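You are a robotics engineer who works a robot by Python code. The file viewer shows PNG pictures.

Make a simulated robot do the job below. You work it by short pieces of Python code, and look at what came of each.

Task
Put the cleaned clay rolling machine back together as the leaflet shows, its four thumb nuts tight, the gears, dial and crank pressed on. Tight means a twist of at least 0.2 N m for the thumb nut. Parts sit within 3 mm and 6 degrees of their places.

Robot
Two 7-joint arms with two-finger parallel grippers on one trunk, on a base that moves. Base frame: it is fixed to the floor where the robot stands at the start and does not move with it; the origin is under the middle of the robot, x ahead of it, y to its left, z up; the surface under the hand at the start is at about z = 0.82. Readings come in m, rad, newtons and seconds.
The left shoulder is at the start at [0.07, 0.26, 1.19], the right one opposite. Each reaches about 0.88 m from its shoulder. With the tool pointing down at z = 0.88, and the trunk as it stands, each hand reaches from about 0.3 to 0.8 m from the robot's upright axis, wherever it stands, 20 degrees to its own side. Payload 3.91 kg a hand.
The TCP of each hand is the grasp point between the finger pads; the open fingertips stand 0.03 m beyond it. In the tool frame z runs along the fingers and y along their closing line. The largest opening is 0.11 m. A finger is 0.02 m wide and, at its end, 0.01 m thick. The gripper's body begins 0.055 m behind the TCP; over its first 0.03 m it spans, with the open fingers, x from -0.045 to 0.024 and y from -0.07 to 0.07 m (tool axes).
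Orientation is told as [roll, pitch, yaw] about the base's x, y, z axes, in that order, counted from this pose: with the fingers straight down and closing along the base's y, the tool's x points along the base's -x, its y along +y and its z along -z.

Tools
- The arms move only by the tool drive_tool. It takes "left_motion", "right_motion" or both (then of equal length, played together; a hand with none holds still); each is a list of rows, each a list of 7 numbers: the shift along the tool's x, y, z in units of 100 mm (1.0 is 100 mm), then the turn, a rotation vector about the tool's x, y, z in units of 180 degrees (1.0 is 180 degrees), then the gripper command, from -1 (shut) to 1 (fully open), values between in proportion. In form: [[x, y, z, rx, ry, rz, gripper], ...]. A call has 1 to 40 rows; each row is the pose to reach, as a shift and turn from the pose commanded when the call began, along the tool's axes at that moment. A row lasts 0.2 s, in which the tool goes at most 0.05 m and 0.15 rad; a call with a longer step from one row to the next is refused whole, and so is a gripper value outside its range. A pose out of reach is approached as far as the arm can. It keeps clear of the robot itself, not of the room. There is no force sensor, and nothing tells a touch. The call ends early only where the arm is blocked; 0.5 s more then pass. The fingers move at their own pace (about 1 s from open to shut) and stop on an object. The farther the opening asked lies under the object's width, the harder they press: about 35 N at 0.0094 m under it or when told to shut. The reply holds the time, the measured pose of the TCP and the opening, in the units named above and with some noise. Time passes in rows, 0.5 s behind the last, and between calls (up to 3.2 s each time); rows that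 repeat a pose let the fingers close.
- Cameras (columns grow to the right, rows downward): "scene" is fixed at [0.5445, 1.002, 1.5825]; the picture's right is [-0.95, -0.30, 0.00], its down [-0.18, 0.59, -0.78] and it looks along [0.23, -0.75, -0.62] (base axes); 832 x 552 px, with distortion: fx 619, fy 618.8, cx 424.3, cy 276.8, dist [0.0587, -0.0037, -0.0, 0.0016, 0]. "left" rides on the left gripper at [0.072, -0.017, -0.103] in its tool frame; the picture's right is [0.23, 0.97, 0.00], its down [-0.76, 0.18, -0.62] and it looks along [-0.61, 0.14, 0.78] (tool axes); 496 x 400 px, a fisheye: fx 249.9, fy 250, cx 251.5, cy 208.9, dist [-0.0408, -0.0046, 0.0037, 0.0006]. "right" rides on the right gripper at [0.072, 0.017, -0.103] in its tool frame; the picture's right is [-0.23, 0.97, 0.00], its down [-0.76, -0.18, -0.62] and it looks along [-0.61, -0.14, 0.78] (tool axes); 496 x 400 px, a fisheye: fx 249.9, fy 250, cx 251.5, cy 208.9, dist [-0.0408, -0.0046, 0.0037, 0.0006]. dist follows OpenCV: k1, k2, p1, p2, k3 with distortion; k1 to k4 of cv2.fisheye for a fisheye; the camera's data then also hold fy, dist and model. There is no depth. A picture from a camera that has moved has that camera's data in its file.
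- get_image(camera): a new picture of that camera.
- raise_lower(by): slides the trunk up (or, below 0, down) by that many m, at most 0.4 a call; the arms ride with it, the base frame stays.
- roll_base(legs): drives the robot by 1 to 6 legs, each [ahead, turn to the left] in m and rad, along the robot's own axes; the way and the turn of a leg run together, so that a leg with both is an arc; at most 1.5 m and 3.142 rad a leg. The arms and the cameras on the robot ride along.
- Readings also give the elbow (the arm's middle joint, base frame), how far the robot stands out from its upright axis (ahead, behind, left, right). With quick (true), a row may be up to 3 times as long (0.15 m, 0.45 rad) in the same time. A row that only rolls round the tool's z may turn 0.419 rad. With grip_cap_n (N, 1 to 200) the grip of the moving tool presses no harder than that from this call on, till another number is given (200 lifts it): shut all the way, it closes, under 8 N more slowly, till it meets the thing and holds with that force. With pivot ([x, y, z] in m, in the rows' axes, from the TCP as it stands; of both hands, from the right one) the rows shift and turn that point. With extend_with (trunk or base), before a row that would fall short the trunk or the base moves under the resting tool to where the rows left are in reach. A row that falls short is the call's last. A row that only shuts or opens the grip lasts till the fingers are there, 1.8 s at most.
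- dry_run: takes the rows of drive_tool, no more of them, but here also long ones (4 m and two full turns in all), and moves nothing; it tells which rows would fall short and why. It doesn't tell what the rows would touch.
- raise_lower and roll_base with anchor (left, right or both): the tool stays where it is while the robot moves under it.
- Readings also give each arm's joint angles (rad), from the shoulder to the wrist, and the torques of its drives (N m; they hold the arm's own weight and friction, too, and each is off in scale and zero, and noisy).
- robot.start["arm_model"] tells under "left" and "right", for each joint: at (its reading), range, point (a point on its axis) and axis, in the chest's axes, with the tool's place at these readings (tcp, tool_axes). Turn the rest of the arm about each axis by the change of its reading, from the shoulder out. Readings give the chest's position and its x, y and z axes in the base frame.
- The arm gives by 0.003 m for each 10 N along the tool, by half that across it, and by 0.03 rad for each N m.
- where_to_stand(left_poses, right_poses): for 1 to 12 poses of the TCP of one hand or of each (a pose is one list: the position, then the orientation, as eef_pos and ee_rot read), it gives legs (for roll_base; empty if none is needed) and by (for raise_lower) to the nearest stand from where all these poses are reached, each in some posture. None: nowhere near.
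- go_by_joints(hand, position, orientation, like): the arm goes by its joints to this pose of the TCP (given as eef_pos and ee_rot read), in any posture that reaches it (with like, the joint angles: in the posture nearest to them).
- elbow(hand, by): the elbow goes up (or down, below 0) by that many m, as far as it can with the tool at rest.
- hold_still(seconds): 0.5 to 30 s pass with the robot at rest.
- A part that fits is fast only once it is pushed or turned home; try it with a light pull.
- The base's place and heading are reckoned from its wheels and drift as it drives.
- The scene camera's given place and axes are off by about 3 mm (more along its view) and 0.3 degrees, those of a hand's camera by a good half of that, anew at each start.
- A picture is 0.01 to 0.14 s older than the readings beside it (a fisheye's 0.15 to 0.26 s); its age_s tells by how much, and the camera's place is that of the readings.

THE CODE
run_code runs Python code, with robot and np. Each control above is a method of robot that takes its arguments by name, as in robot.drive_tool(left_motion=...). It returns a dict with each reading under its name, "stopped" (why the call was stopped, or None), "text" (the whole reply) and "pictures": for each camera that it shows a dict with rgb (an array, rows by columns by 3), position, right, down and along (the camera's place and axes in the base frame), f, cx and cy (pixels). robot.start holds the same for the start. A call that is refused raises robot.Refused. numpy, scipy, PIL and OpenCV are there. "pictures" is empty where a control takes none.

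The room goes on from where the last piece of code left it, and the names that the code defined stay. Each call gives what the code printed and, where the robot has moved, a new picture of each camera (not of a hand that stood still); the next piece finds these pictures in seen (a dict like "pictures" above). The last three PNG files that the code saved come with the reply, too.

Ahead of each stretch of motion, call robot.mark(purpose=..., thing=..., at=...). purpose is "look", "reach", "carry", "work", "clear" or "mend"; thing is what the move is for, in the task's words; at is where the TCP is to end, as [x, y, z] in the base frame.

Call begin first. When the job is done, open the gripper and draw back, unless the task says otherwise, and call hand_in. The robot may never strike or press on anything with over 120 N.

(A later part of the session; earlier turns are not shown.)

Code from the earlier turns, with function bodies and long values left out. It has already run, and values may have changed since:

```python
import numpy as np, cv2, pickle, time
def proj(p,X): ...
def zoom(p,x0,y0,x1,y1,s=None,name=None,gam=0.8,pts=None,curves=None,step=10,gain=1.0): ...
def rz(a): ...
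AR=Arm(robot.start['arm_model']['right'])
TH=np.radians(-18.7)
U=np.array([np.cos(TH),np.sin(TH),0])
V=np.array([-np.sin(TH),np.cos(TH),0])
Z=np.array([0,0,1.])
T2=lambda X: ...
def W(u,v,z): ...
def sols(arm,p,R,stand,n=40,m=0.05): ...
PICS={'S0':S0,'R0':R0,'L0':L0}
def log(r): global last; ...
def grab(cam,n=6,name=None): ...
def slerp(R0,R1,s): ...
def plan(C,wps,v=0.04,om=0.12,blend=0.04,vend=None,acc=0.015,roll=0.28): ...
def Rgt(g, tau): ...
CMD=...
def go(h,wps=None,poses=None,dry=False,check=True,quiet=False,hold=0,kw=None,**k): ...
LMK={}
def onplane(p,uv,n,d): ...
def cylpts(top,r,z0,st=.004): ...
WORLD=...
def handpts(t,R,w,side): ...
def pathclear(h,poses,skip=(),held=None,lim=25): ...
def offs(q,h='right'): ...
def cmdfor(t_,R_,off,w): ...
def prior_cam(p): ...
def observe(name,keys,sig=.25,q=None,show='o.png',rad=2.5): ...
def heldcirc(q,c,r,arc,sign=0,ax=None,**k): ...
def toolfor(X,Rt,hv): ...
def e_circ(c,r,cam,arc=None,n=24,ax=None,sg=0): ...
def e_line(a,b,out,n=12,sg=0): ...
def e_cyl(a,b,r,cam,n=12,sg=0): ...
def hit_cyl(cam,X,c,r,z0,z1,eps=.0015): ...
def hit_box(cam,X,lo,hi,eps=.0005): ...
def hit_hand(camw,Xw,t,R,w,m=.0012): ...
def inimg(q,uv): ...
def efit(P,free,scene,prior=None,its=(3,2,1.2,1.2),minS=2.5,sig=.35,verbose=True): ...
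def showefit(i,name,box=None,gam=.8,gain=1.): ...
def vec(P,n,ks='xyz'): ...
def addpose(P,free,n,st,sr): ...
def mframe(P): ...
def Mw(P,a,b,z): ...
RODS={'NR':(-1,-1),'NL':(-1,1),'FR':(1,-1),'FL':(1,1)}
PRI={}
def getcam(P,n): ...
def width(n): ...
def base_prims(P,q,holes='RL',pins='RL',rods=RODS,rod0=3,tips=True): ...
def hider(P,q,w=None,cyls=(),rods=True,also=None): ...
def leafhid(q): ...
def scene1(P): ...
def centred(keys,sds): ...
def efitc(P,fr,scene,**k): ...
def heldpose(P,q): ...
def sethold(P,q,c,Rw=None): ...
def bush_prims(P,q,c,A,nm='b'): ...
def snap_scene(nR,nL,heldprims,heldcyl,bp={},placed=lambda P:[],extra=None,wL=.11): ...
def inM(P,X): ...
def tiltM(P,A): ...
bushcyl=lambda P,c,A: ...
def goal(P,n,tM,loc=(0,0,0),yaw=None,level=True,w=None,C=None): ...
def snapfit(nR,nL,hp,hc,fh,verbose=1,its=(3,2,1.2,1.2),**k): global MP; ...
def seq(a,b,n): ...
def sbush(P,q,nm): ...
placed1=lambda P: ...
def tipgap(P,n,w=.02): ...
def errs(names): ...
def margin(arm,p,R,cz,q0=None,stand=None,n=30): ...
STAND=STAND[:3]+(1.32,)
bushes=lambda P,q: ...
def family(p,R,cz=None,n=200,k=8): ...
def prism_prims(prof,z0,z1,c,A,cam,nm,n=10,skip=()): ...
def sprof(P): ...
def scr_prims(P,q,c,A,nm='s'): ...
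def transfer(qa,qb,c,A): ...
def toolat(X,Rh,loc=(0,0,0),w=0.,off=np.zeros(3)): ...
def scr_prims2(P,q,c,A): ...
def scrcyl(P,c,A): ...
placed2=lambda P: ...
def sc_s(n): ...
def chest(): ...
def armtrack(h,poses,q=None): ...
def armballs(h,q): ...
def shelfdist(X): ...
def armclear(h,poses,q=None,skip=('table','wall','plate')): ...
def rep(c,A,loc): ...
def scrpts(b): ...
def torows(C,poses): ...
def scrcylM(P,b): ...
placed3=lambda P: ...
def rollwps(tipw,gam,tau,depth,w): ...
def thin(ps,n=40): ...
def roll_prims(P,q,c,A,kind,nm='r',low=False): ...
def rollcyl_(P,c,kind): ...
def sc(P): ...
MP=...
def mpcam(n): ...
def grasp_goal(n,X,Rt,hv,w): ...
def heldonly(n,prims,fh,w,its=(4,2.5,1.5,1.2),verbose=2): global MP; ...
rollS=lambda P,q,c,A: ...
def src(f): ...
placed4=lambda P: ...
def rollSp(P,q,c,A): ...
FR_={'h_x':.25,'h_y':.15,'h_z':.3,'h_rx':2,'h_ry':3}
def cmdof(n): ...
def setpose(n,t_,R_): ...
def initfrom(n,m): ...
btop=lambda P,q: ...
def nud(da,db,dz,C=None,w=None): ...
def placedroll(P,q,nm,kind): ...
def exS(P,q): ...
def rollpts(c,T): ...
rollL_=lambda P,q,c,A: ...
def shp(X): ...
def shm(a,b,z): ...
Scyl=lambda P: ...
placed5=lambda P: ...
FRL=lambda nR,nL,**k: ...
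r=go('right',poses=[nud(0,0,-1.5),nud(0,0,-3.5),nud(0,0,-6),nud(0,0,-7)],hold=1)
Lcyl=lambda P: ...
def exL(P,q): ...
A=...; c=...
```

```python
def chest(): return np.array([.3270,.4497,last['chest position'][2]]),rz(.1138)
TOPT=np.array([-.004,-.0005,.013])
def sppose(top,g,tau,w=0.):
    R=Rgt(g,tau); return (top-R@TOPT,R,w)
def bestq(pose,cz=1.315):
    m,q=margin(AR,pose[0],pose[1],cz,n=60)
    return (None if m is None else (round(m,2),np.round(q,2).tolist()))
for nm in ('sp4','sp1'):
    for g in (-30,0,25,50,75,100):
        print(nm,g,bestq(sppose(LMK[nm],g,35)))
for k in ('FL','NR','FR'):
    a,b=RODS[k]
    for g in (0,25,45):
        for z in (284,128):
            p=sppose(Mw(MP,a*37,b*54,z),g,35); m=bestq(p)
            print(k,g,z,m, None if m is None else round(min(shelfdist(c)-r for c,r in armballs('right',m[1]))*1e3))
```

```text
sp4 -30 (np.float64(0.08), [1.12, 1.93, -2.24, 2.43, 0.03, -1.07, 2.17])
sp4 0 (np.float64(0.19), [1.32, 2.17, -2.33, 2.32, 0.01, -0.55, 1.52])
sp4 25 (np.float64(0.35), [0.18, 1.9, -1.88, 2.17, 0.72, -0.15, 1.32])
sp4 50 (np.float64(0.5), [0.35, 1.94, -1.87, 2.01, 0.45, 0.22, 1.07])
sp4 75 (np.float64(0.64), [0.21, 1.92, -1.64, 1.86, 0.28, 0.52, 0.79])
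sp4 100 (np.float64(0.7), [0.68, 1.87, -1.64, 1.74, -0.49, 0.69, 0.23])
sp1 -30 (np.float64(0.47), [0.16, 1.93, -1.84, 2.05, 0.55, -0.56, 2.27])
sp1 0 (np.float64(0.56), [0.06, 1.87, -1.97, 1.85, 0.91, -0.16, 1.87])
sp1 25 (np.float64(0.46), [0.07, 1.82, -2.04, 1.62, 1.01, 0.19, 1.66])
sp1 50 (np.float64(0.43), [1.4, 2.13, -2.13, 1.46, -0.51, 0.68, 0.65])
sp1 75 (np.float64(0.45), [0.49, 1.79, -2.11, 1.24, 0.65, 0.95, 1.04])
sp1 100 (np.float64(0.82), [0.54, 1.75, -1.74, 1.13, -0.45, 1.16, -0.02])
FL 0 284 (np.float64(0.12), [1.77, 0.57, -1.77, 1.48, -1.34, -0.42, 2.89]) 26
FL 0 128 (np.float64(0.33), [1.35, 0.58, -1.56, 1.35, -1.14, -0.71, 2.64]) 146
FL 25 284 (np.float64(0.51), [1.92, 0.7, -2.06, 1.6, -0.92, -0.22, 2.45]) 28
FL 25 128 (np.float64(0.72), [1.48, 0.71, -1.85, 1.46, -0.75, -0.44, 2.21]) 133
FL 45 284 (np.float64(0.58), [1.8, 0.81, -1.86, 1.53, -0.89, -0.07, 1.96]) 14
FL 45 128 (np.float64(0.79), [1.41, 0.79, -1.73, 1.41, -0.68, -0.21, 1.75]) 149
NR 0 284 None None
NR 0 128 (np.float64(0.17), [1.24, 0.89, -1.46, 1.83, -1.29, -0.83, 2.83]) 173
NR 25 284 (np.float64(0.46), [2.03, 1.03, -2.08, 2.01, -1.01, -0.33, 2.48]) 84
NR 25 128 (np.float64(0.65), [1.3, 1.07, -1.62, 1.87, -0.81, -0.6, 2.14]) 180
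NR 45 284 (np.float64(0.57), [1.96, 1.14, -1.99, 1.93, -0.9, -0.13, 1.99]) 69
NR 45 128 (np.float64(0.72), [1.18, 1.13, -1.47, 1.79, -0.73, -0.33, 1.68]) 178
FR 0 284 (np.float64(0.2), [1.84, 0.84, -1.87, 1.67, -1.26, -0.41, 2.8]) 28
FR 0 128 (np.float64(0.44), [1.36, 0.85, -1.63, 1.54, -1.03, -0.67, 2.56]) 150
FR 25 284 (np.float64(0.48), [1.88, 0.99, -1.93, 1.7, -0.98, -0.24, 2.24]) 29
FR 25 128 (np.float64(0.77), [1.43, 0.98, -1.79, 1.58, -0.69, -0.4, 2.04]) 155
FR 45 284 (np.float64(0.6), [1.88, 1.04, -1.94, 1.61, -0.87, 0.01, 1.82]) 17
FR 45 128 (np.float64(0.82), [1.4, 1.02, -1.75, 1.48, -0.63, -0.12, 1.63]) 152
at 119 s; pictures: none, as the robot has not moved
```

```python
TAU=40
def heldsp(): 
    ax=Rgt(0,TAU).T@Z; return (TOPT-ax*.006,TOPT-ax*.122,.007)
def trip(nm,k,gp,gm=25,C=None):
    C=C or CMD['right']; a,b=RODS[k]; a*=37; b*=54
    G=sppose(LMK[nm],gp,TAU,.032); pre=(G[0]-G[1][:,2]*.045,G[1],.032)
    return G,pre
C=CMD['right']
for gp in (45,60,75):
    G,pre=trip('sp4','FL',gp)
    up=(C[0]-C[1][:,2]*.042,C[1],.028)
    ps=plan(C,[up,(W(.76,.27,1.05),slerp(C[1],G[1],.55),.032),pre,G],v=.045,blend=[.015,.08,.02],slow=(.02,.012))
    Gc=(G[0],G[1],0.); H=sppose(Mw(MP,37,54,284),25,TAU); S_=sppose(Mw(MP,37,54,128),25,TAU)
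    ps2=plan(Gc,[(G[0]+Z*.06,G[1],0.),(W(.72,.30,1.14),slerp(G[1],H[1],.7),0.),(H[0]-U*.03-V*.03+Z*.022,H[1],0.),H],v=.045,blend=[.02,.08,.02])
    ps3=seq(H,S_,5)
    print(gp,len(ps),len(ps2),pathclear('right',ps+ps2+ps3,held=None),armclear('right',ps+ps2+ps3))
    go('right',poses=thin(ps,16)+thin(ps2,18)+ps3,dry=True)
```

```text
45 18 18 {'scrR': (17.2, 'finger', 0), 'rS': (7.2, 'finger', 40), 'rL': (7.6, 'finger', 1), 'sp4': (-2.0, 'finger', 19), 'sp3': (8.7, 'finger', 17), 'FL': (-3.3, 'finger', 40), 'leaflet': (24.4, 'body', 39), 'NL': (11.6, 'body', 40), 'scrL': (16.6, 'finger', 40)} {'shelf': (23.8, 1, 1), 'qend': [1.14, 0.77, -1.3, 1.5, -0.83, -0.66, 1.92], 'ikerr': np.float64(0.0001)}
39 rows: every row is in reach
60 18 18 {'scrR': (17.2, 'finger', 0), 'rS': (7.2, 'finger', 40), 'rL': (7.6, 'finger', 1), 'sp4': (-1.4, 'finger', 19), 'sp3': (13.7, 'finger', 17), 'FL': (-3.3, 'finger', 40), 'leaflet': (24.4, 'body', 39), 'NL': (11.6, 'body', 40), 'scrL': (16.6, 'finger', 40)} {'shelf': (23.8, 1, 1), 'qend': [1.21, 0.77, -1.42, 1.5, -0.79, -0.63, 1.98], 'ikerr': np.float64(0.0001)}
39 rows: every row is in reach
75 18 18 {'scrR': (17.2, 'finger', 0), 'rS': (7.2, 'finger', 40), 'rL': (7.7, 'finger', 1), 'sp4': (-2.3, 'finger', 19), 'sp3': (18.0, 'finger', 15), 'FL': (-3.3, 'finger', 40), 'leaflet': (24.4, 'body', 39), 'NL': (11.6, 'body', 40), 'scrL': (16.6, 'finger', 40)} {'shelf': (23.9, 1, 1), 'qend': [1.28, 0.77, -1.54, 1.51, -0.75, -0.6, 2.03], 'ikerr': np.float64(0.0001)}
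39 rows: every row is in reach
at 119 s; pictures: scene
```

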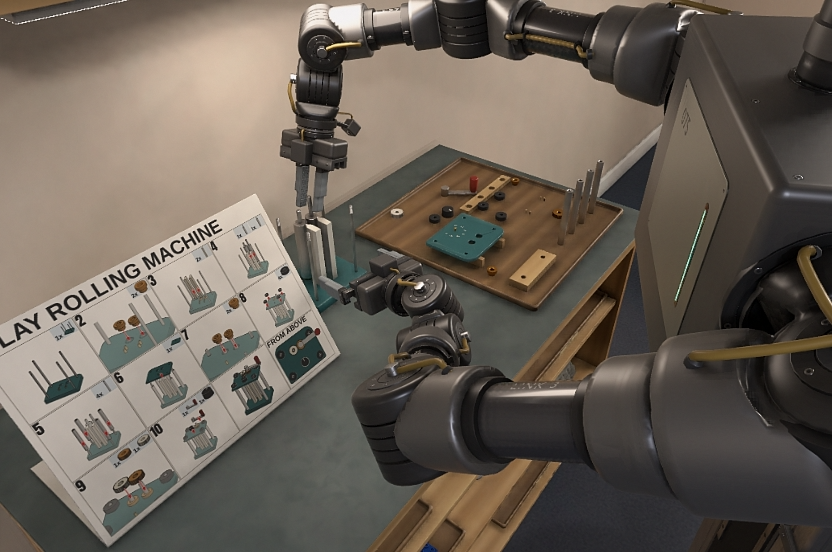

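```python
C=CMD['right']; G,pre=trip('sp4','FL',60)
up=(C[0]-C[1][:,2]*.040,C[1],.028)
ps=plan(C,[up,(W(.76,.27,1.05),slerp(C[1],G[1],.55),.032),pre,G],v=.045,blend=[.015,.08,.02],slow=(.02,.012))
print(pathclear('right',ps),armclear('right',ps))
robot.mark(purpose='reach',thing='spacer tube',at=[float(x) for x in G[0]])
go('right',poses=ps,hold=2);
grab('right',4,'R42'); zoom(PICS['R42'],140,0,360,220,name='a.png',step=20);
```

```text
{'scrR': (17.2, 'finger', 0), 'rS': (12.4, 'finger', 0), 'rL': (7.3, 'finger', 1), 'sp4': (8.1, 'finger', 16), 'sp3': (13.7, 'finger', 17)} {'shelf': (24.5, 1, 1), 'qend': [1.49, 2.19, -2.13, 1.9, -0.54, 0.42, 0.68], 'ikerr': np.float64(0.0001)}
t 122.9 rows 20 stopped None TCP uvz [0.5799 0.0729 0.9593] err mm uvz [ 0.2 -0.4  0. ] rot mrad [-3.1  0.9 -2.5] w 0.0321 q [1.497, 2.203, -2.101, 1.916, -0.576, 0.412, 0.682] tq [-4.83, 0.94, 7.26, 1.6, 0.49, 0.59, -0.04] chest 1.3062
at 123 s; pictures: scene, right, a.png
```

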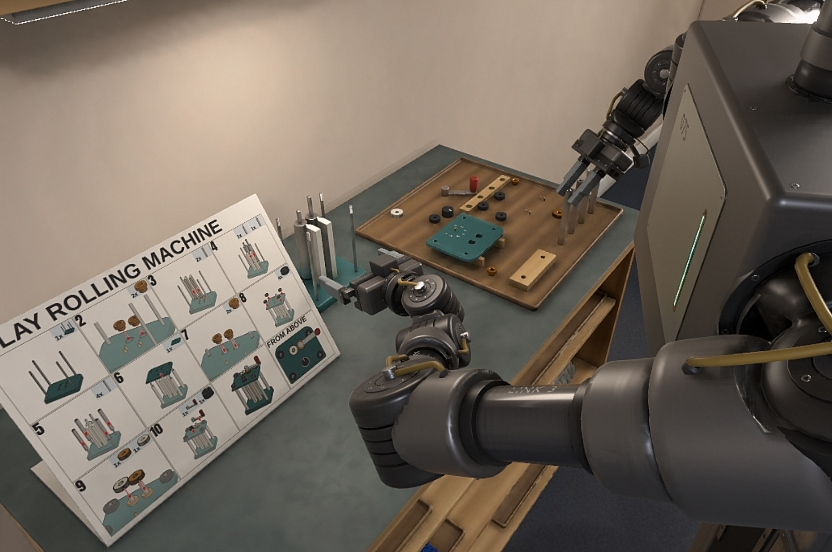

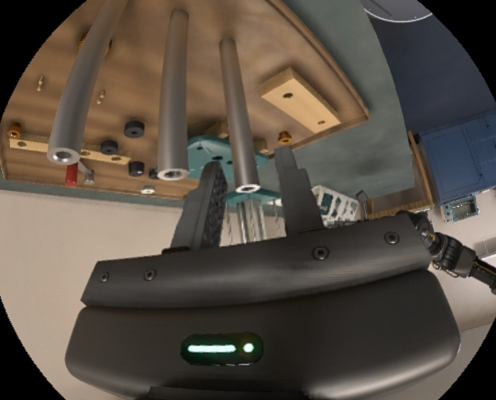

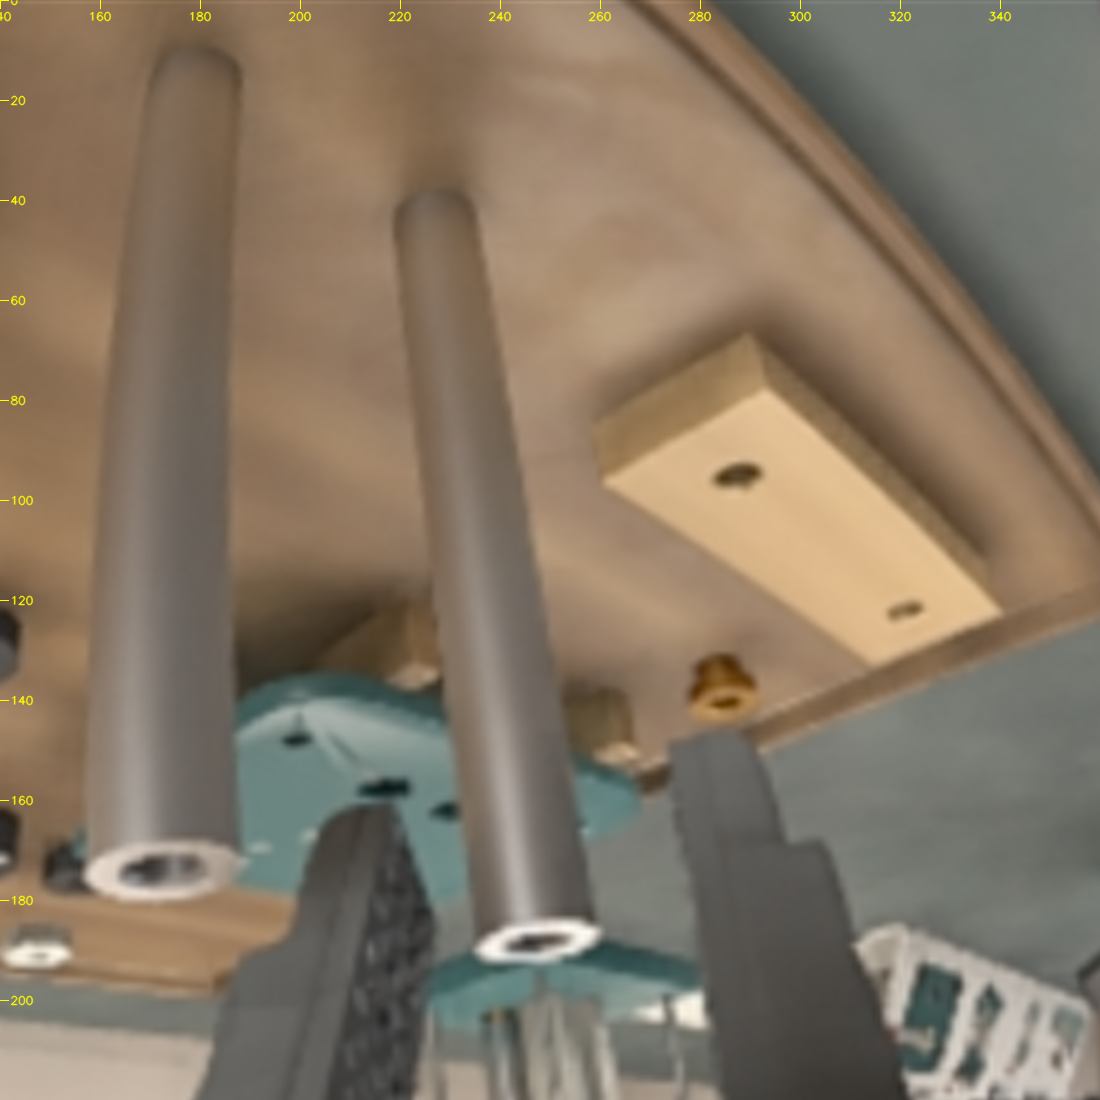

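```python
MP.update(tR=7.0,tL=127.5)
def tube_prims(P,q,c,A,nm='t',top=True):
    cam=q['position']; z=A[:,2]*1e-3; R_=P['tR']*1e-3; L=P['tL']; h=(cam-c)@A[:,2]*1e3; pr={}
    pr[nm+'body']=e_cyl(c-z*3,c-z*(L-3),R_,cam,20)
    if h>0:
        if top: pr[nm+'top']=e_circ(c,R_-.0001,cam,[-80,80],36,A)
        pr[nm+'bot']=e_circ(c-z*(L-.1),R_-.0001,cam,[105,255],36,A)
    elif h<-L: pr[nm+'bot']=e_circ(c-z*(L-.1),R_-.0001,cam,[-70,70],24,A)
    else:
        pr[nm+'bot']=e_circ(c-z*(L-.1),R_-.0001,cam,[110,250],24,A)
        if top: pr[nm+'top']=e_circ(c,R_-.0001,cam,[110,250],24,A)
    return pr
def tubecyl(P,c,A): return [(c,.008,c[2]-P['tL']*1e-3,c[2])]
q=mpcam('R42'); sethold(MP,q,LMK['sp4'])
for nm in ('sp3','sp2'): 
    for k in 'xyz': MP[nm+k]=0.
def sc(P):
    q=getcam(P,'R42'); c,A=heldpose(P,q); pr=tube_prims(P,q,c,A)
    for nm in ('sp3','sp2'): pr.update(tube_prims(P,q,c+LMK[nm]-LMK['sp4']+vec(P,nm),A,nm))
    return [(q,pr,lambda nm,X:hit_hand(q['position'],X,*q['T'],.032,.0006))]
MP=efit(MP,{'h_x':2,'h_y':2,'h_z':2,'h_rx':5,'h_ry':5,'h_rz':5,'tR':1,'tL':1,**{nm+k:.3 for nm in ('sp3','sp2') for k in 'xyz'}},sc,its=(4,3,2,1.2,1.2),verbose=2)
showefit(0,'a.png',(40,0,300,210)); c,A=heldpose(MP,getcam(MP,'R42')); print(T2(c),tiltM(MP,A))
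```

```text
h_x=-4.38(0.23) h_y=-2.26(0.12) h_z=12.68(0.34) h_rx=0.79(1.27) h_ry=1.50(2.61) h_rz=0.00(5.00) tR=6.99(0.04) tL=128.27(0.55) sp3x=0.00(0.23) sp3y=-0.01(0.14) sp3z=0.00(0.15) sp2x=0.09(0.27) sp2y=0.08(0.26) sp2z=0.12(0.15)
   tbody:40/-0.04/0.09 ttop:16/0.06/0.14 tbot:15/-0.07/0.08 sp3body:40/0.02/0.12 sp3top:16/-0.01/0.11 sp3bot:13/0.01/0.13 sp2body:29/0.04/0.13 sp2top:16/-0.02/0.12
[0.5874 0.0824 0.9524] [ 1.6747 -0.2408]
at 123 s; pictures: a.png
```

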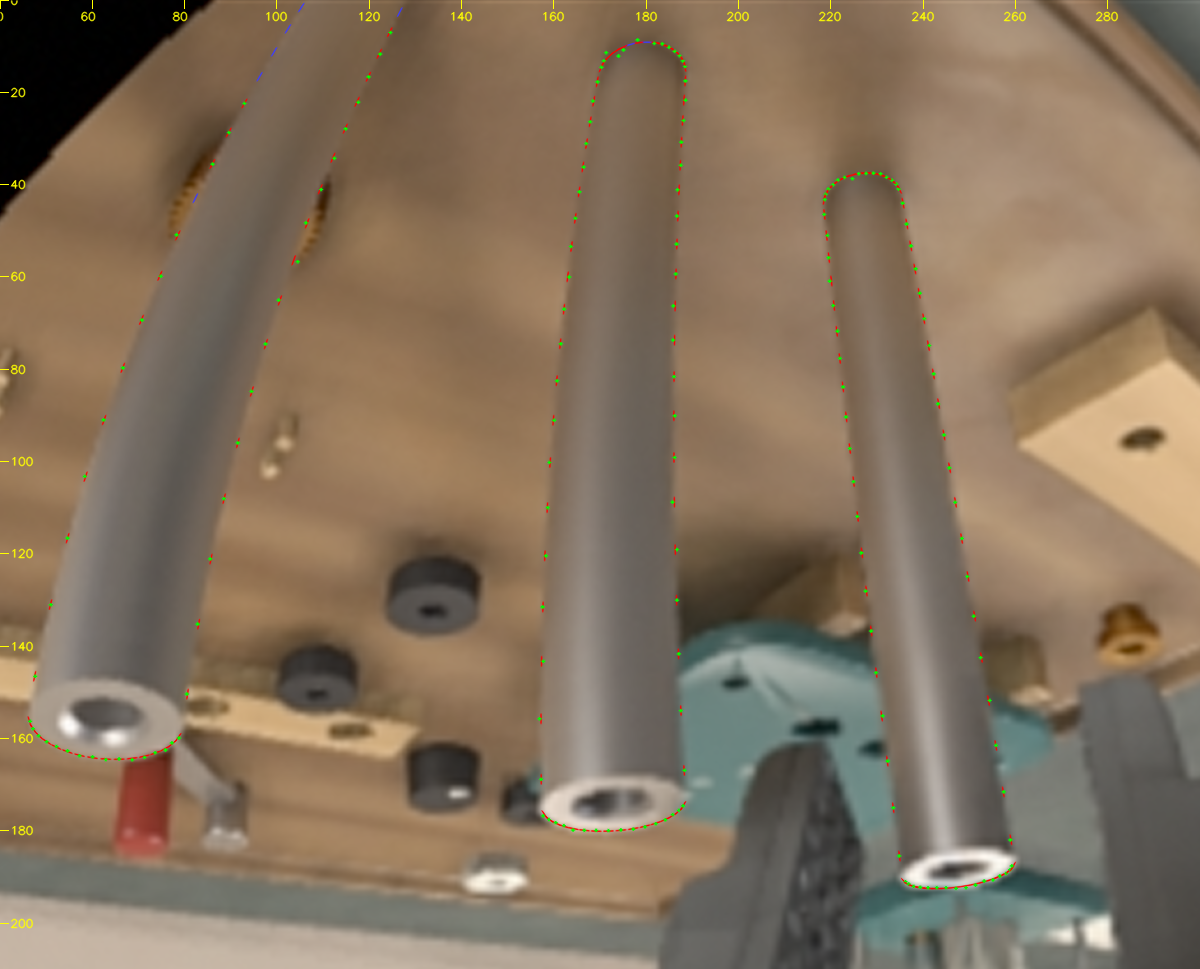

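```python
MP.update(tR=7.0,tL=128.)
C=CMD['right']; p1=C[0]+C[1][:,1]*(MP['h_y']+.5)*1e-3
go('right',poses=[(p1,C[1],.024),(p1,C[1],0.)],hold=1,kw=dict(grip_cap_n=25));
grab('right',4,'R43'); initfrom('R43','R42'); MP['h_y']=-.5
c,A=heldonly('R43',tube_prims,{'h_x':1,'h_y':.5,'h_z':.6,'h_rx':5,'h_ry':5,'h_rz':5},.013)
showefit(0,'a.png',(200,20,300,210));
def tubecarry(nm,k,gm=25,hov=6,offm=W(.0015,-.001,-.001)):
    a,b=RODS[k]; a*=37; b*=54; C=CMD['right']; WORLD.pop(nm,None)
    gp=np.degrees(np.arctan2(-C[1][1,0],-C[1][0,0])-TH); Rh=rz(np.radians(gm-gp))
    H=toolat(Mw(MP,a,b,150.5+hov),Rh,(0,0,-128),0.,offm)
    d=H[0]-C[0]; d[2]=0; d/=np.linalg.norm(d)
    wps=[(C[0]+Z*.06,C[1],0.),(H[0]-d*.24+Z*.008,slerp(C[1],H[1],.8),0.),(H[0]-d*.035+Z*.012,H[1],0.),H]
    ps=plan(C,wps,v=.045,blend=[.02,.08,.015],slow=(.02,.012))
    print(len(ps),pathclear('right',ps,held=heldsp()),armclear('right',ps)); return ps
ps=tubecarry('sp4','FL'); go('right',poses=ps,dry=True);
```

```text
t 125.6 rows 3 stopped None TCP uvz [0.5798 0.073  0.9602] err mm uvz [-1.5  0.7  0.9] rot mrad [-1.2  4.2  0.7] w 0.0128 q [1.496, 2.196, -2.1, 1.908, -0.578, 0.419, 0.684] tq [-3.62, 0.59, 5.86, 1.1, 0.55, 0.33, -0.14] chest 1.3061
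h_x=-4.28(0.33) h_y=-0.55(0.18) h_z=12.74(0.44) h_rx=-1.55(2.58) h_ry=0.50(3.21) h_rz=0.00(5.00)
   tbody:33/0.06/0.07 ttop:8/-0.00/0.27 tbot:15/-0.03/0.10
[0.5874 0.0824 0.9523] [-0.0484  1.6299]
19 {'table': (6.2, 'held', 0), 'sp3': (17.3, 'finger', 0), 'NR': (16.0, 'held', 13), 'rL': (22.5, 'held', 14), 'rS': (18.9, 'held', 16), 'FL': (5.7, 'held', 18)} {'shelf': (31.7, 1, 18), 'qend': [1.56, 0.78, -1.41, 1.61, -1.21, -0.5, 2.28], 'ikerr': np.float64(0.0001)}
19 rows: every row is in reach
at 126 s; pictures: scene, right, a.png
```

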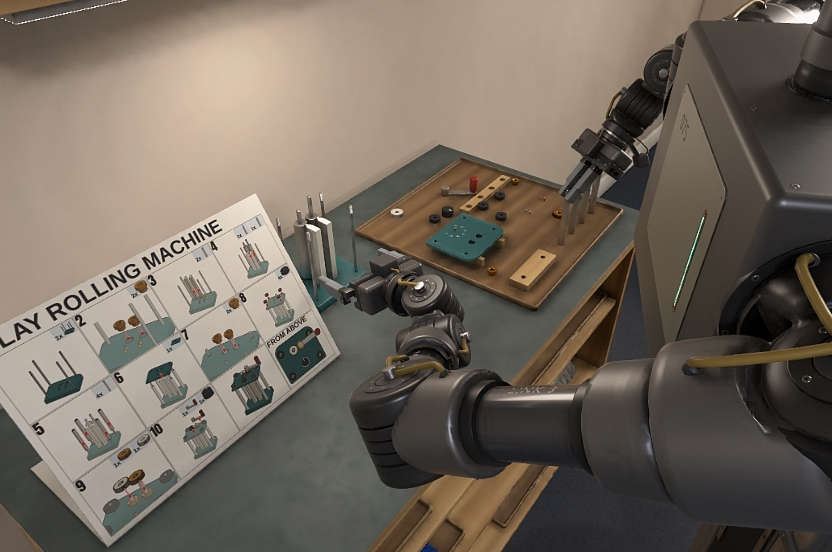

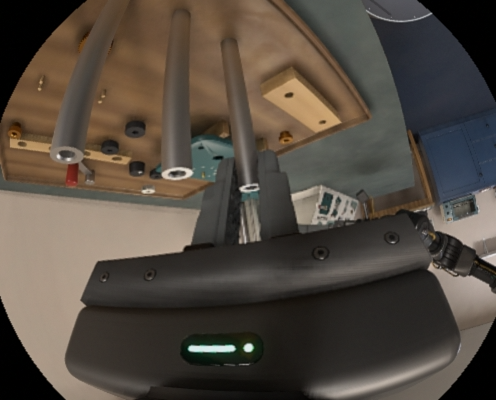

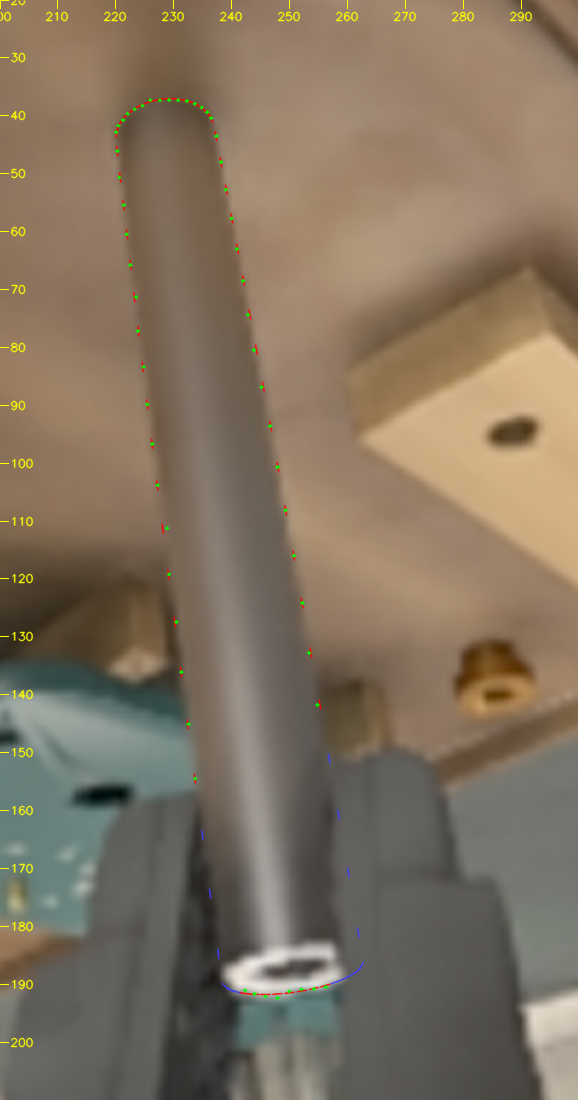

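```python
def famclear(pose,cz=None):
    cz=cz or last['chest position'][2]; Q=sols(AR,pose[0],pose[1],STAND[:3]+(cz,),150,0.0); Q=Q[(Q[:,2]<-.5)&(Q[:,0]>0)]; Q=Q[np.argsort(Q[:,2])]
    for q in Q[np.linspace(0,len(Q)-1,7).astype(int)]:
        B=armballs('right',q); d=[shelfdist(c)-r for c,r in B]; print(np.round(q,2),round(min(d)*1e3),np.argmin(d),np.round(T2(B[1][0]),3))
famclear(ps[-1])
```

```text
[ 2.15  0.56 -2.54  1.7  -0.55 -0.21  2.65] 49 1 [0.783 0.45  1.343]
[ 1.99  0.7  -2.18  1.68 -0.8  -0.29  2.51] 44 1 [0.788 0.447 1.344]
[ 1.56  0.78 -1.42  1.62 -1.21 -0.5   2.28] 33 1 [0.802 0.437 1.344]
[ 1.41  0.75 -1.13  1.59 -1.35 -0.59  2.21] 29 1 [0.809 0.433 1.342]
[ 1.33  0.73 -0.98  1.58 -1.43 -0.65  2.17] 28 1 [0.812 0.43  1.34 ]
[ 1.32  0.72 -0.96  1.57 -1.44 -0.66  2.17] 27 1 [0.813 0.43  1.34 ]
[ 0.91  0.32 -0.5   1.57  1.44 -1.95 -0.97] 80 2 [0.777 0.522 1.228]
at 126 s; pictures: none, as the robot has not moved
```

```python
robot.mark(purpose='carry',thing='spacer tube',at=[float(x) for x in ps[-1][0]-Z*.1565])
go('right',poses=ps,hold=2);
grab('right',4,'R44'); grab('left',4,'L44'); initfrom('L44','L41')
zoom(PICS['R44'],140,0,360,220,name='a.png',step=20); zoom(PICS['L44'],160,100,340,250,name='b.png',step=20);
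```

```text
t 130.9 rows 21 stopped None TCP uvz [0.9255 0.5248 1.1322] err mm uvz [0.1 0.3 2.1] rot mrad [1.4 0.2 3.9] w 0.0128 q [1.574, 0.784, -1.428, 1.613, -1.206, -0.485, 2.274] tq [23.08, -1.03, 8.72, 0.78, 0.72, -0.34, 0.01] chest 1.3062
at 131 s; pictures: scene, right, a.png, b.png
```

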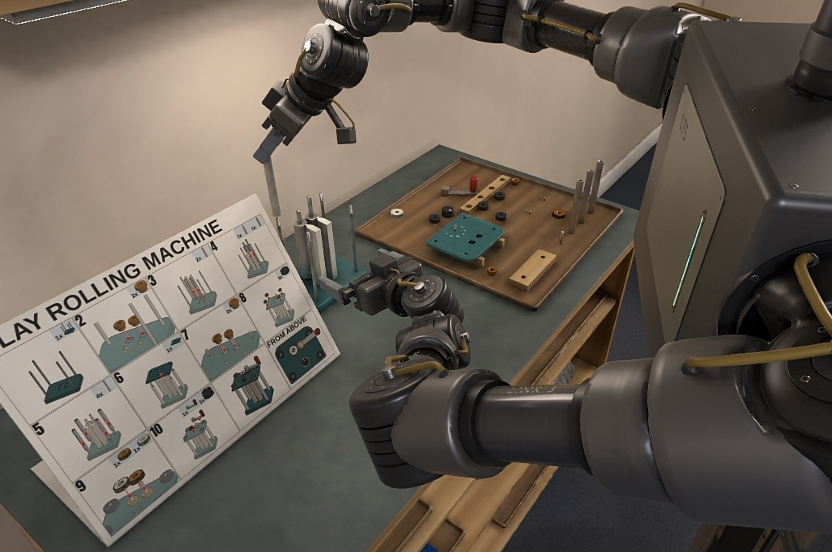

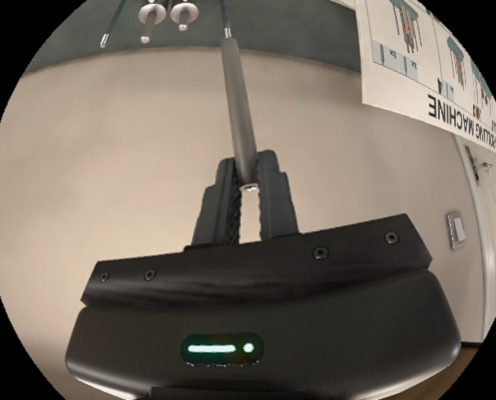

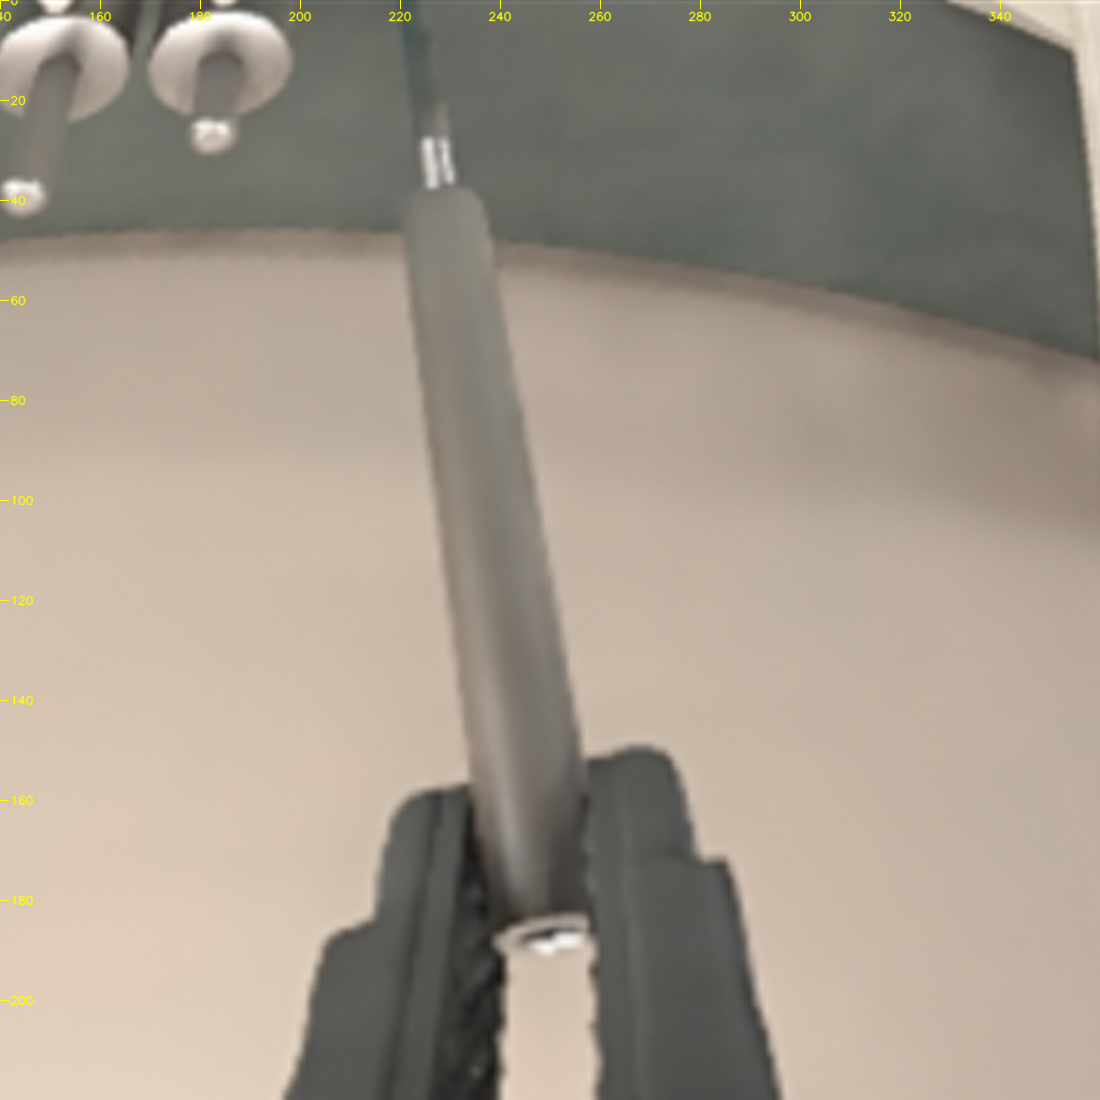

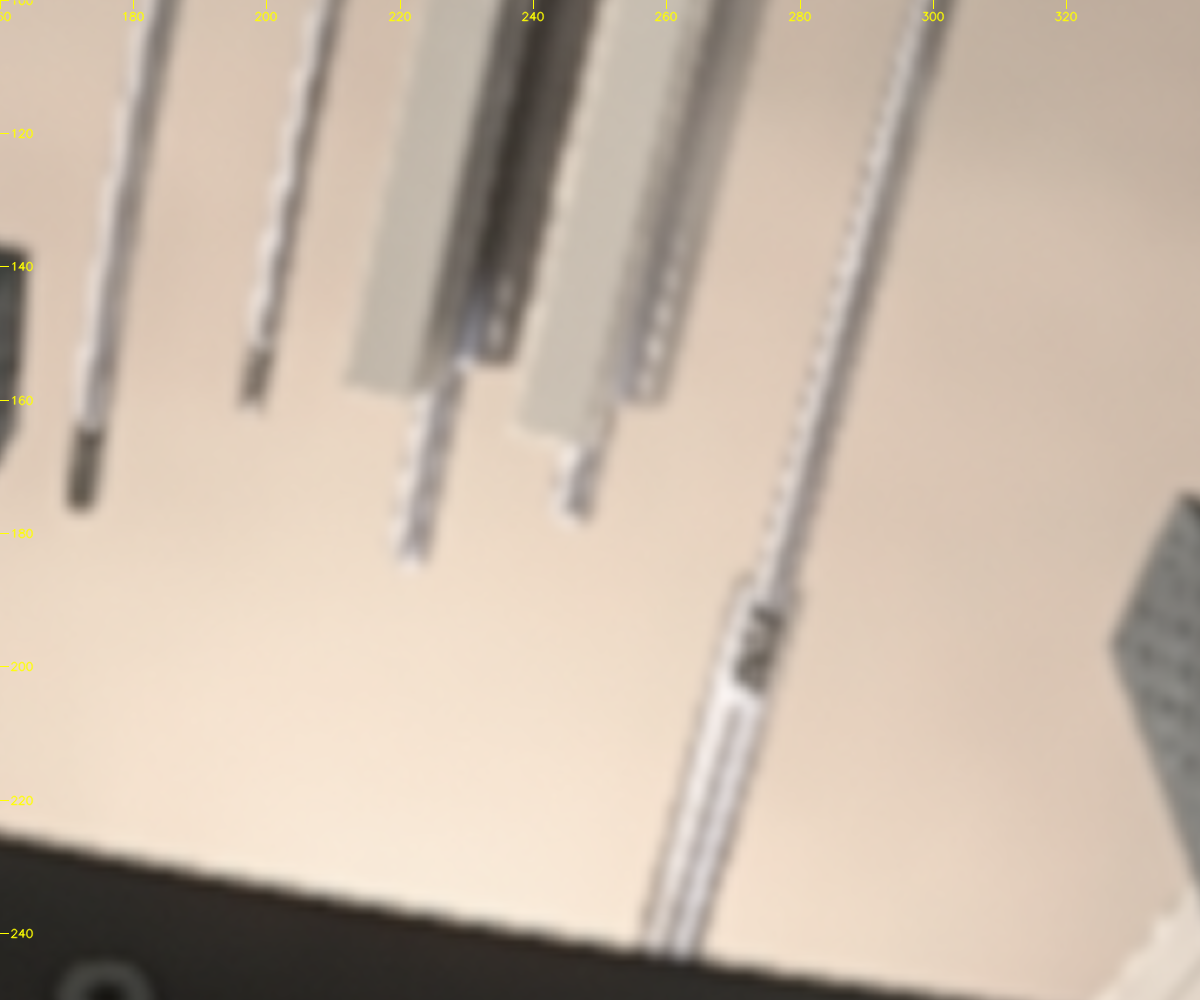

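```python
grab('scene',8,'S6')
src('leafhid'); print({k:round(v,2) for k,v in MP.items() if k.startswith('scene.')})
def rollers(P,q):
    pr={}
    for nm,kind in (('SS','S'),('LL','L')):
        c,A=placedroll(P,q,nm,kind); r_=roll_prims(P,q,c,A,kind,nm=kind)
        pr.update({k:v for k,v in r_.items() if k[1:] in (('shaft','sh','tip') if q['cam']=='right' else ('shaft',))})
    return pr
TUBES=[]
def tubecyls(P): return [('T%sbodyT%stopT%sbot'%(k,k,k)+'thr'+k+'tip'+k,Mw(P,RODS[k][0]*37,RODS[k][1]*54,0),.008,P['mz']*1e-3-.001,P['mz']*1e-3+.129) for k in TUBES]
def tubes(P,q):
    pr={}
    for k in TUBES:
        pr.update(tube_prims(P,q,Mw(P,RODS[k][0]*37,RODS[k][1]*54,128),np.eye(3),'T'+k))
    return pr
placed6=lambda P:placed5(P)+Lcyl(P)+tubecyls(P)
ex6=lambda P,q:{**rollers(P,q),**tubes(P,q)}
def snap3(nR,nL,nS,hp,hc,fh,verbose=2,its=(3,2,1.2,1.2),extra=ex6,placed=placed6,bp=dict(holes='',pins=''),prior=None):
    global MP
    fr=dict(fh); addpose(MP,fr,nR,.8,1.8)
    if nL: addpose(MP,fr,nL,1,1.8)
    s2=snap_scene(nR,nL,hp,hc,bp=bp,placed=placed,extra=extra)
    if nS: fr.update({'sdx':1.,'sdy':1.}); MP.setdefault('sdx',0.); MP.setdefault('sdy',0.)
    def sc(P):
        out=s2(P)
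        if nS:
            q=dict(getcam(P,nS)); q['cx']=q['cx']+P['sdx']; q['cy']=q['cy']+P['sdy']; qR=getcam(P,nR); c,A=heldpose(P,qR)
            pr={k:v for k,v in base_prims(P,q,**bp).items() if k[:3]=='rod'}; h_=hp(P,q,c,A) if hp else {}; pr.update(h_); pr.update(extra(P,q))
            cy=[(''.join(h_),)+z for z in (hc(P,c,A) if hc else [])]+placed(P)
            out.append((q,pr,hider(P,q,None,cy,also=lambda nm,X:leafhid(q)(nm,X)|(proj(q,X)[:,1]>272)|hit_hand(q['position'],X,*qR['T'],width(nR),.002))))
        return out
    MP=efitc(MP,fr,sc,verbose=verbose,its=its)
    c,A=heldpose(MP,getcam(MP,nR)); print('held at',np.round(inM(MP,c),2),'tilt',np.round(tiltM(MP,A),1)); return c,A
mpcam('R44'); C=CMD['right']; setpose('R44',PRI['R44'][0]+W(.001,-.001,-.0005),PRI['R44'][1])
FT={'h_x':.4,'h_y':.2,'h_z':.5,'h_rx':3,'h_ry':3,'h_rz':3}
c,A=snap3('R44','L44','S6',tube_prims,tubecyl,FT,its=(4,3,2,1.2,1.2)); rep(c,A,(0,0,-128)); errs(['R44'])
showefit(0,'a.png',(90,0,280,200)); showefit(1,'b.png',(160,100,340,250)); showefit(2,'c.png',(245,140,375,290));
```

```text
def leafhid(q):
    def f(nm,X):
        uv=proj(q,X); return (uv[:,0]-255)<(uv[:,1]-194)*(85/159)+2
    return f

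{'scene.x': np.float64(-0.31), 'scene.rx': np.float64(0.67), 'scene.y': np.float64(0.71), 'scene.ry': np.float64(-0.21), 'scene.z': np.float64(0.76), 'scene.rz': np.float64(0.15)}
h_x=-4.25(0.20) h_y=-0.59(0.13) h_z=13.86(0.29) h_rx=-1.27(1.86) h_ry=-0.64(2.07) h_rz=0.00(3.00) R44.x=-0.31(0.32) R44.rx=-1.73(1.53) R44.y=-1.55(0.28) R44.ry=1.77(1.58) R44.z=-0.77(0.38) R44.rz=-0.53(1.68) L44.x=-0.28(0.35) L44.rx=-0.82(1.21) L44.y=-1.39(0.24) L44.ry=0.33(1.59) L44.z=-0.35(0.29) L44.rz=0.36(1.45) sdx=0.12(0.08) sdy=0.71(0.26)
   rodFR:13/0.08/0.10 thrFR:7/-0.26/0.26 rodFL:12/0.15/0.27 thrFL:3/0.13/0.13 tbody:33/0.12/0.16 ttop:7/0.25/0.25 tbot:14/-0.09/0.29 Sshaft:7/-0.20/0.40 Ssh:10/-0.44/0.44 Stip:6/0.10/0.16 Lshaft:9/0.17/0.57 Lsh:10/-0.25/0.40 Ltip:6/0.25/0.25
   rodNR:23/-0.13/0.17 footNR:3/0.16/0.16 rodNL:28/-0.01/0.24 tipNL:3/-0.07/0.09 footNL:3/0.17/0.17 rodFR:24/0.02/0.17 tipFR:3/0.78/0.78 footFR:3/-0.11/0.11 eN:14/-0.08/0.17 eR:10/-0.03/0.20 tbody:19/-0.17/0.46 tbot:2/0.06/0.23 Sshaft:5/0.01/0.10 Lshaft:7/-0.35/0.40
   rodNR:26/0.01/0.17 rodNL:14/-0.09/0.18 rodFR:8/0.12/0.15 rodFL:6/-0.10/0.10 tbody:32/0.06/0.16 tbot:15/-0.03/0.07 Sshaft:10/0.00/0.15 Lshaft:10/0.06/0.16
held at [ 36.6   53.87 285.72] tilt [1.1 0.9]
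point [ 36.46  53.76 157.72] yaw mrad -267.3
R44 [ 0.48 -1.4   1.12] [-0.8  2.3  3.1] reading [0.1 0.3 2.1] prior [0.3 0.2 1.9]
at 131 s; pictures: a.png, b.png, c.png
```

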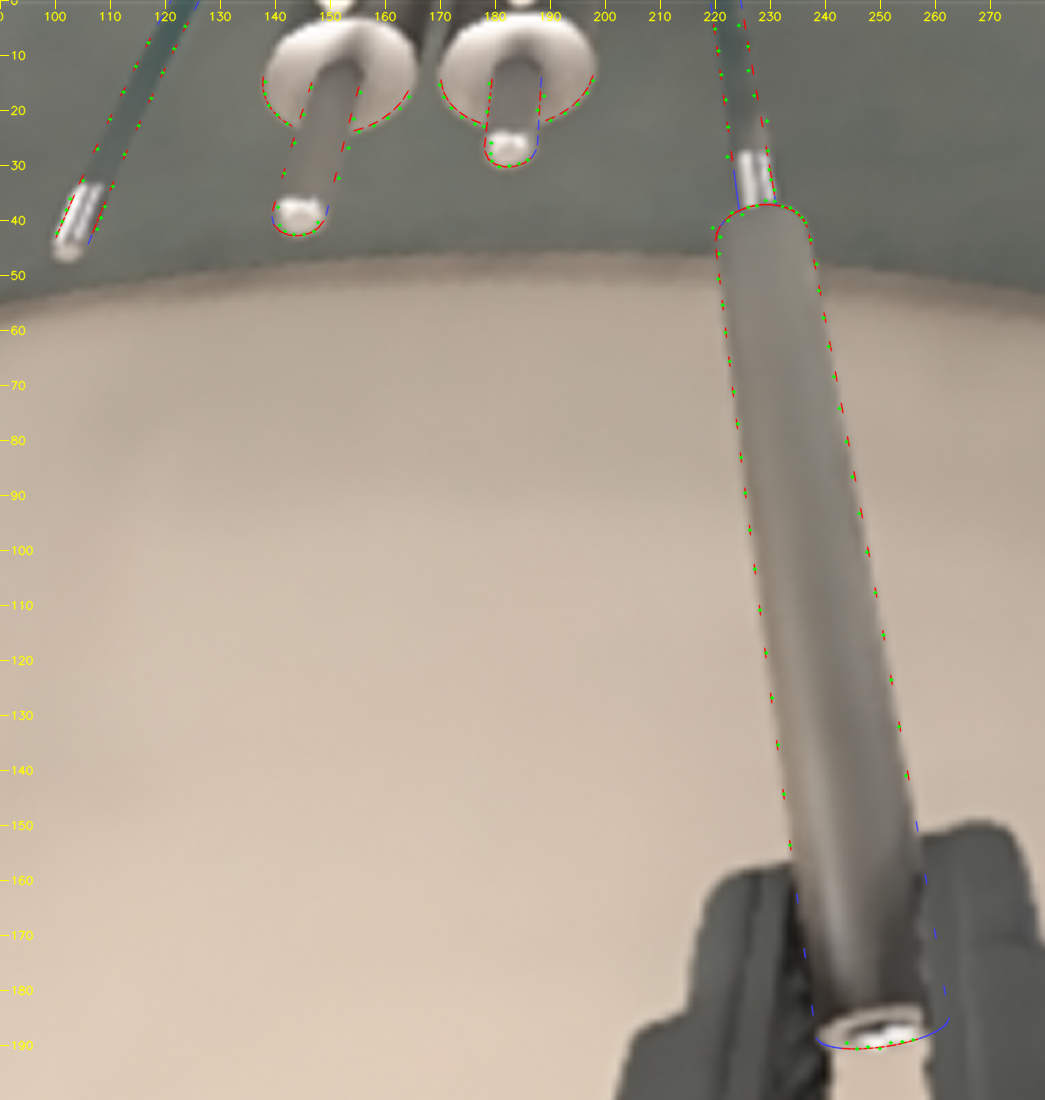

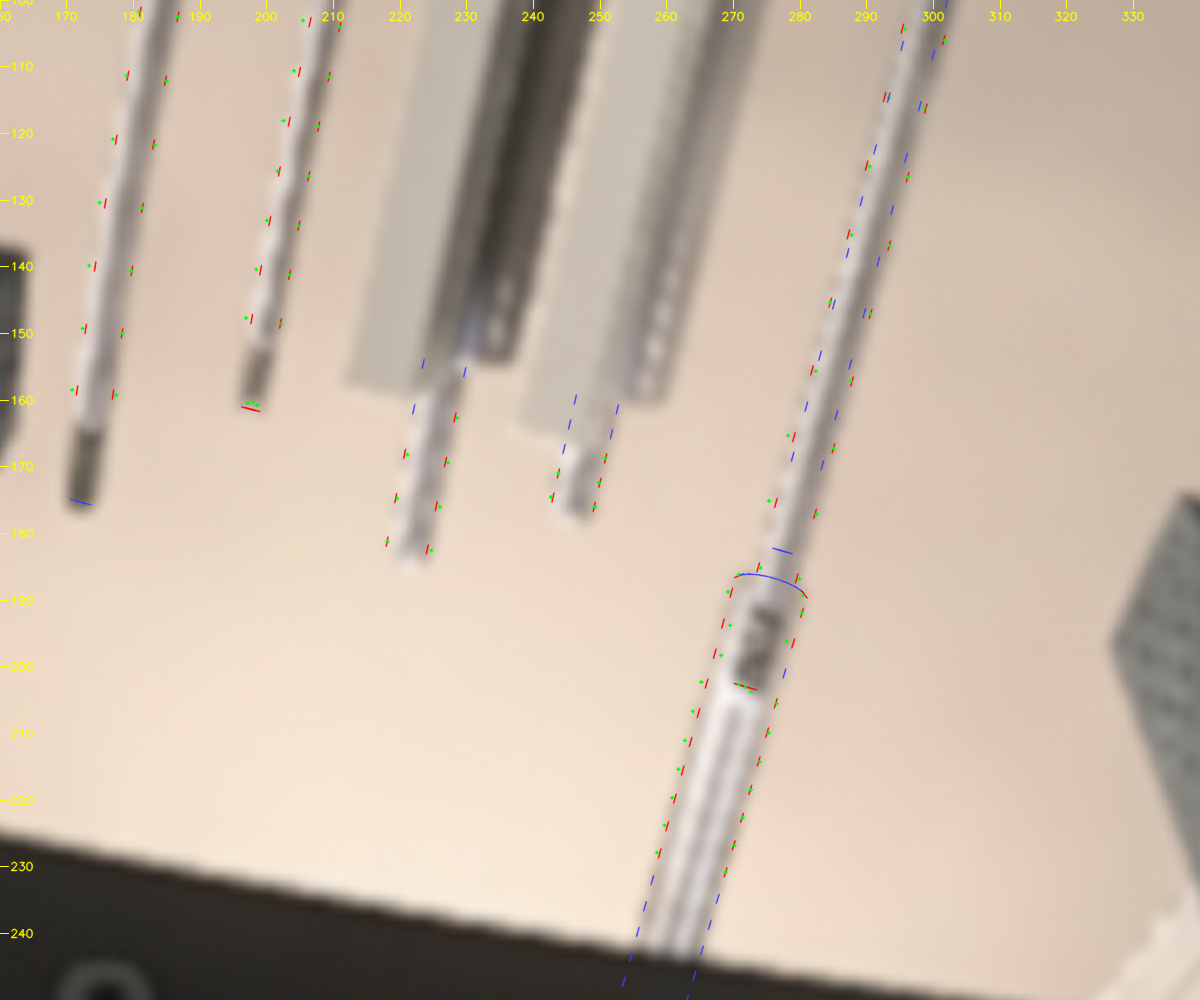

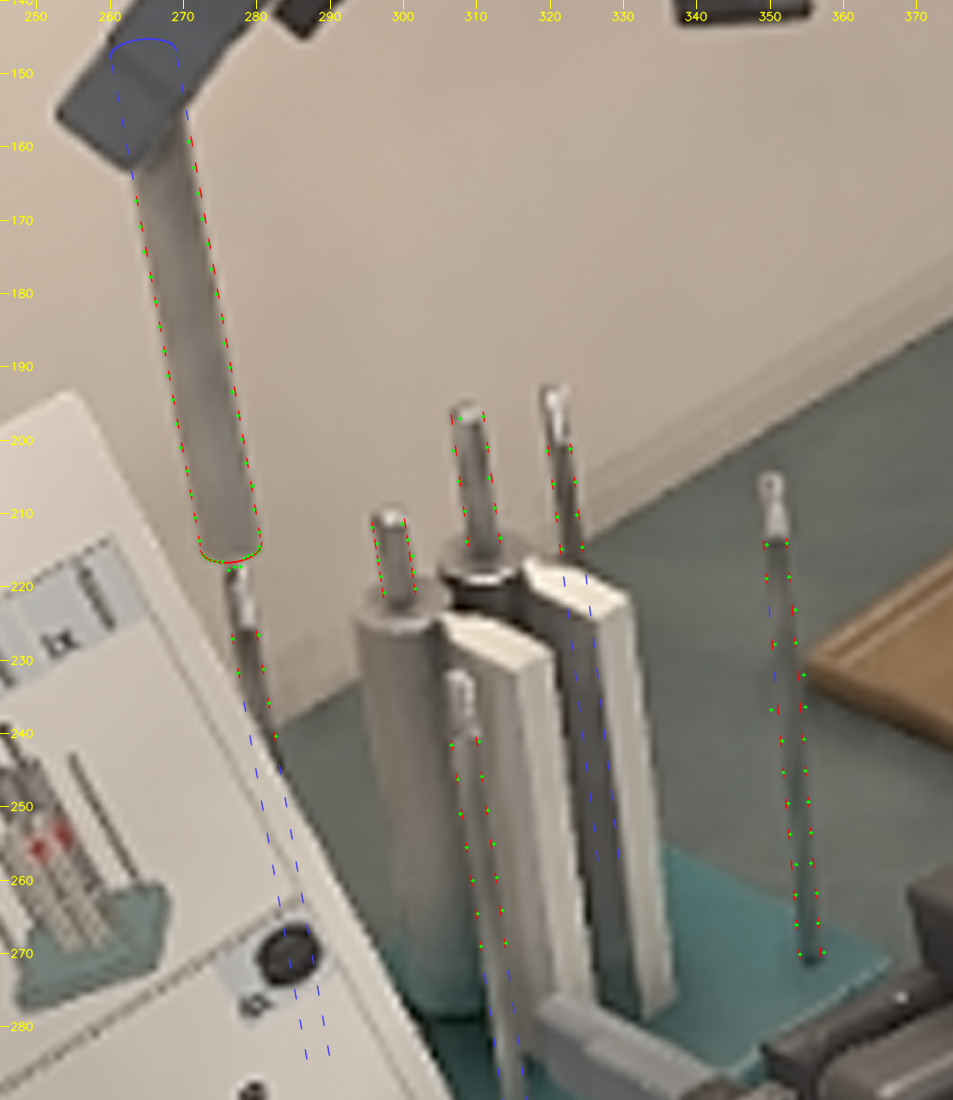

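```python
def tq(h='right',n=5):
    return np.array(last[h+'_joint torques'])
t0=tq()
r=go('right',poses=[nud(.5,.25,-2),nud(.5,.25,-5),nud(.5,.25,-8),nud(.5,.25,-11),nud(.5,.25,-14)],hold=2)
grab('right',4,'R45'); grab('left',4,'L45'); grab('scene',6,'S7'); initfrom('R45','R44'); initfrom('L45','L44')
c,A=snap3('R45','L45','S7',tube_prims,tubecyl,FT,verbose=1); rep(c,A,(0,0,-128)); errs(['R45'])
showefit(0,'a.png',(150,0,300,200));
```

```text
t 132.4 rows 7 stopped None TCP uvz [0.926  0.5237 1.117 ] err mm uvz [ 0.1 -1.   0.9] rot mrad [-1.   3.5  4.2] w 0.0128 q [1.545, 0.787, -1.431, 1.614, -1.175, -0.503, 2.26] tq [22.34, 0.24, 8.61, 0.56, 0.77, -0.24, -0.01] chest 1.3062
h_x=-4.26(0.20) h_y=-0.61(0.13) h_z=14.12(0.29) h_rx=-1.65(1.85) h_ry=-0.66(2.06) h_rz=0.00(3.00) R45.x=0.16(0.31) R45.rx=-0.03(1.50) R45.y=-0.64(0.28) R45.ry=0.36(1.58) R45.z=-0.09(0.35) R45.rz=-0.52(1.64) L45.x=0.04(0.36) L45.rx=-1.22(1.22) L45.y=-1.36(0.25) L45.ry=0.74(1.59) L45.z=-0.49(0.29) L45.rz=0.30(1.45) sdx=0.11(0.08) sdy=0.27(0.26)
held at [ 36.56  54.26 271.03] tilt [1.9 1.1]
point [ 36.32  54.11 143.03] yaw mrad -266.7
R45 [-0.21 -1.32  0.64] [-0.7  3.   3.7] reading [ 0.1 -1.   0.9] prior [-0.6 -0.8  0.7]
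at 132 s; pictures: scene, right, a.png
```

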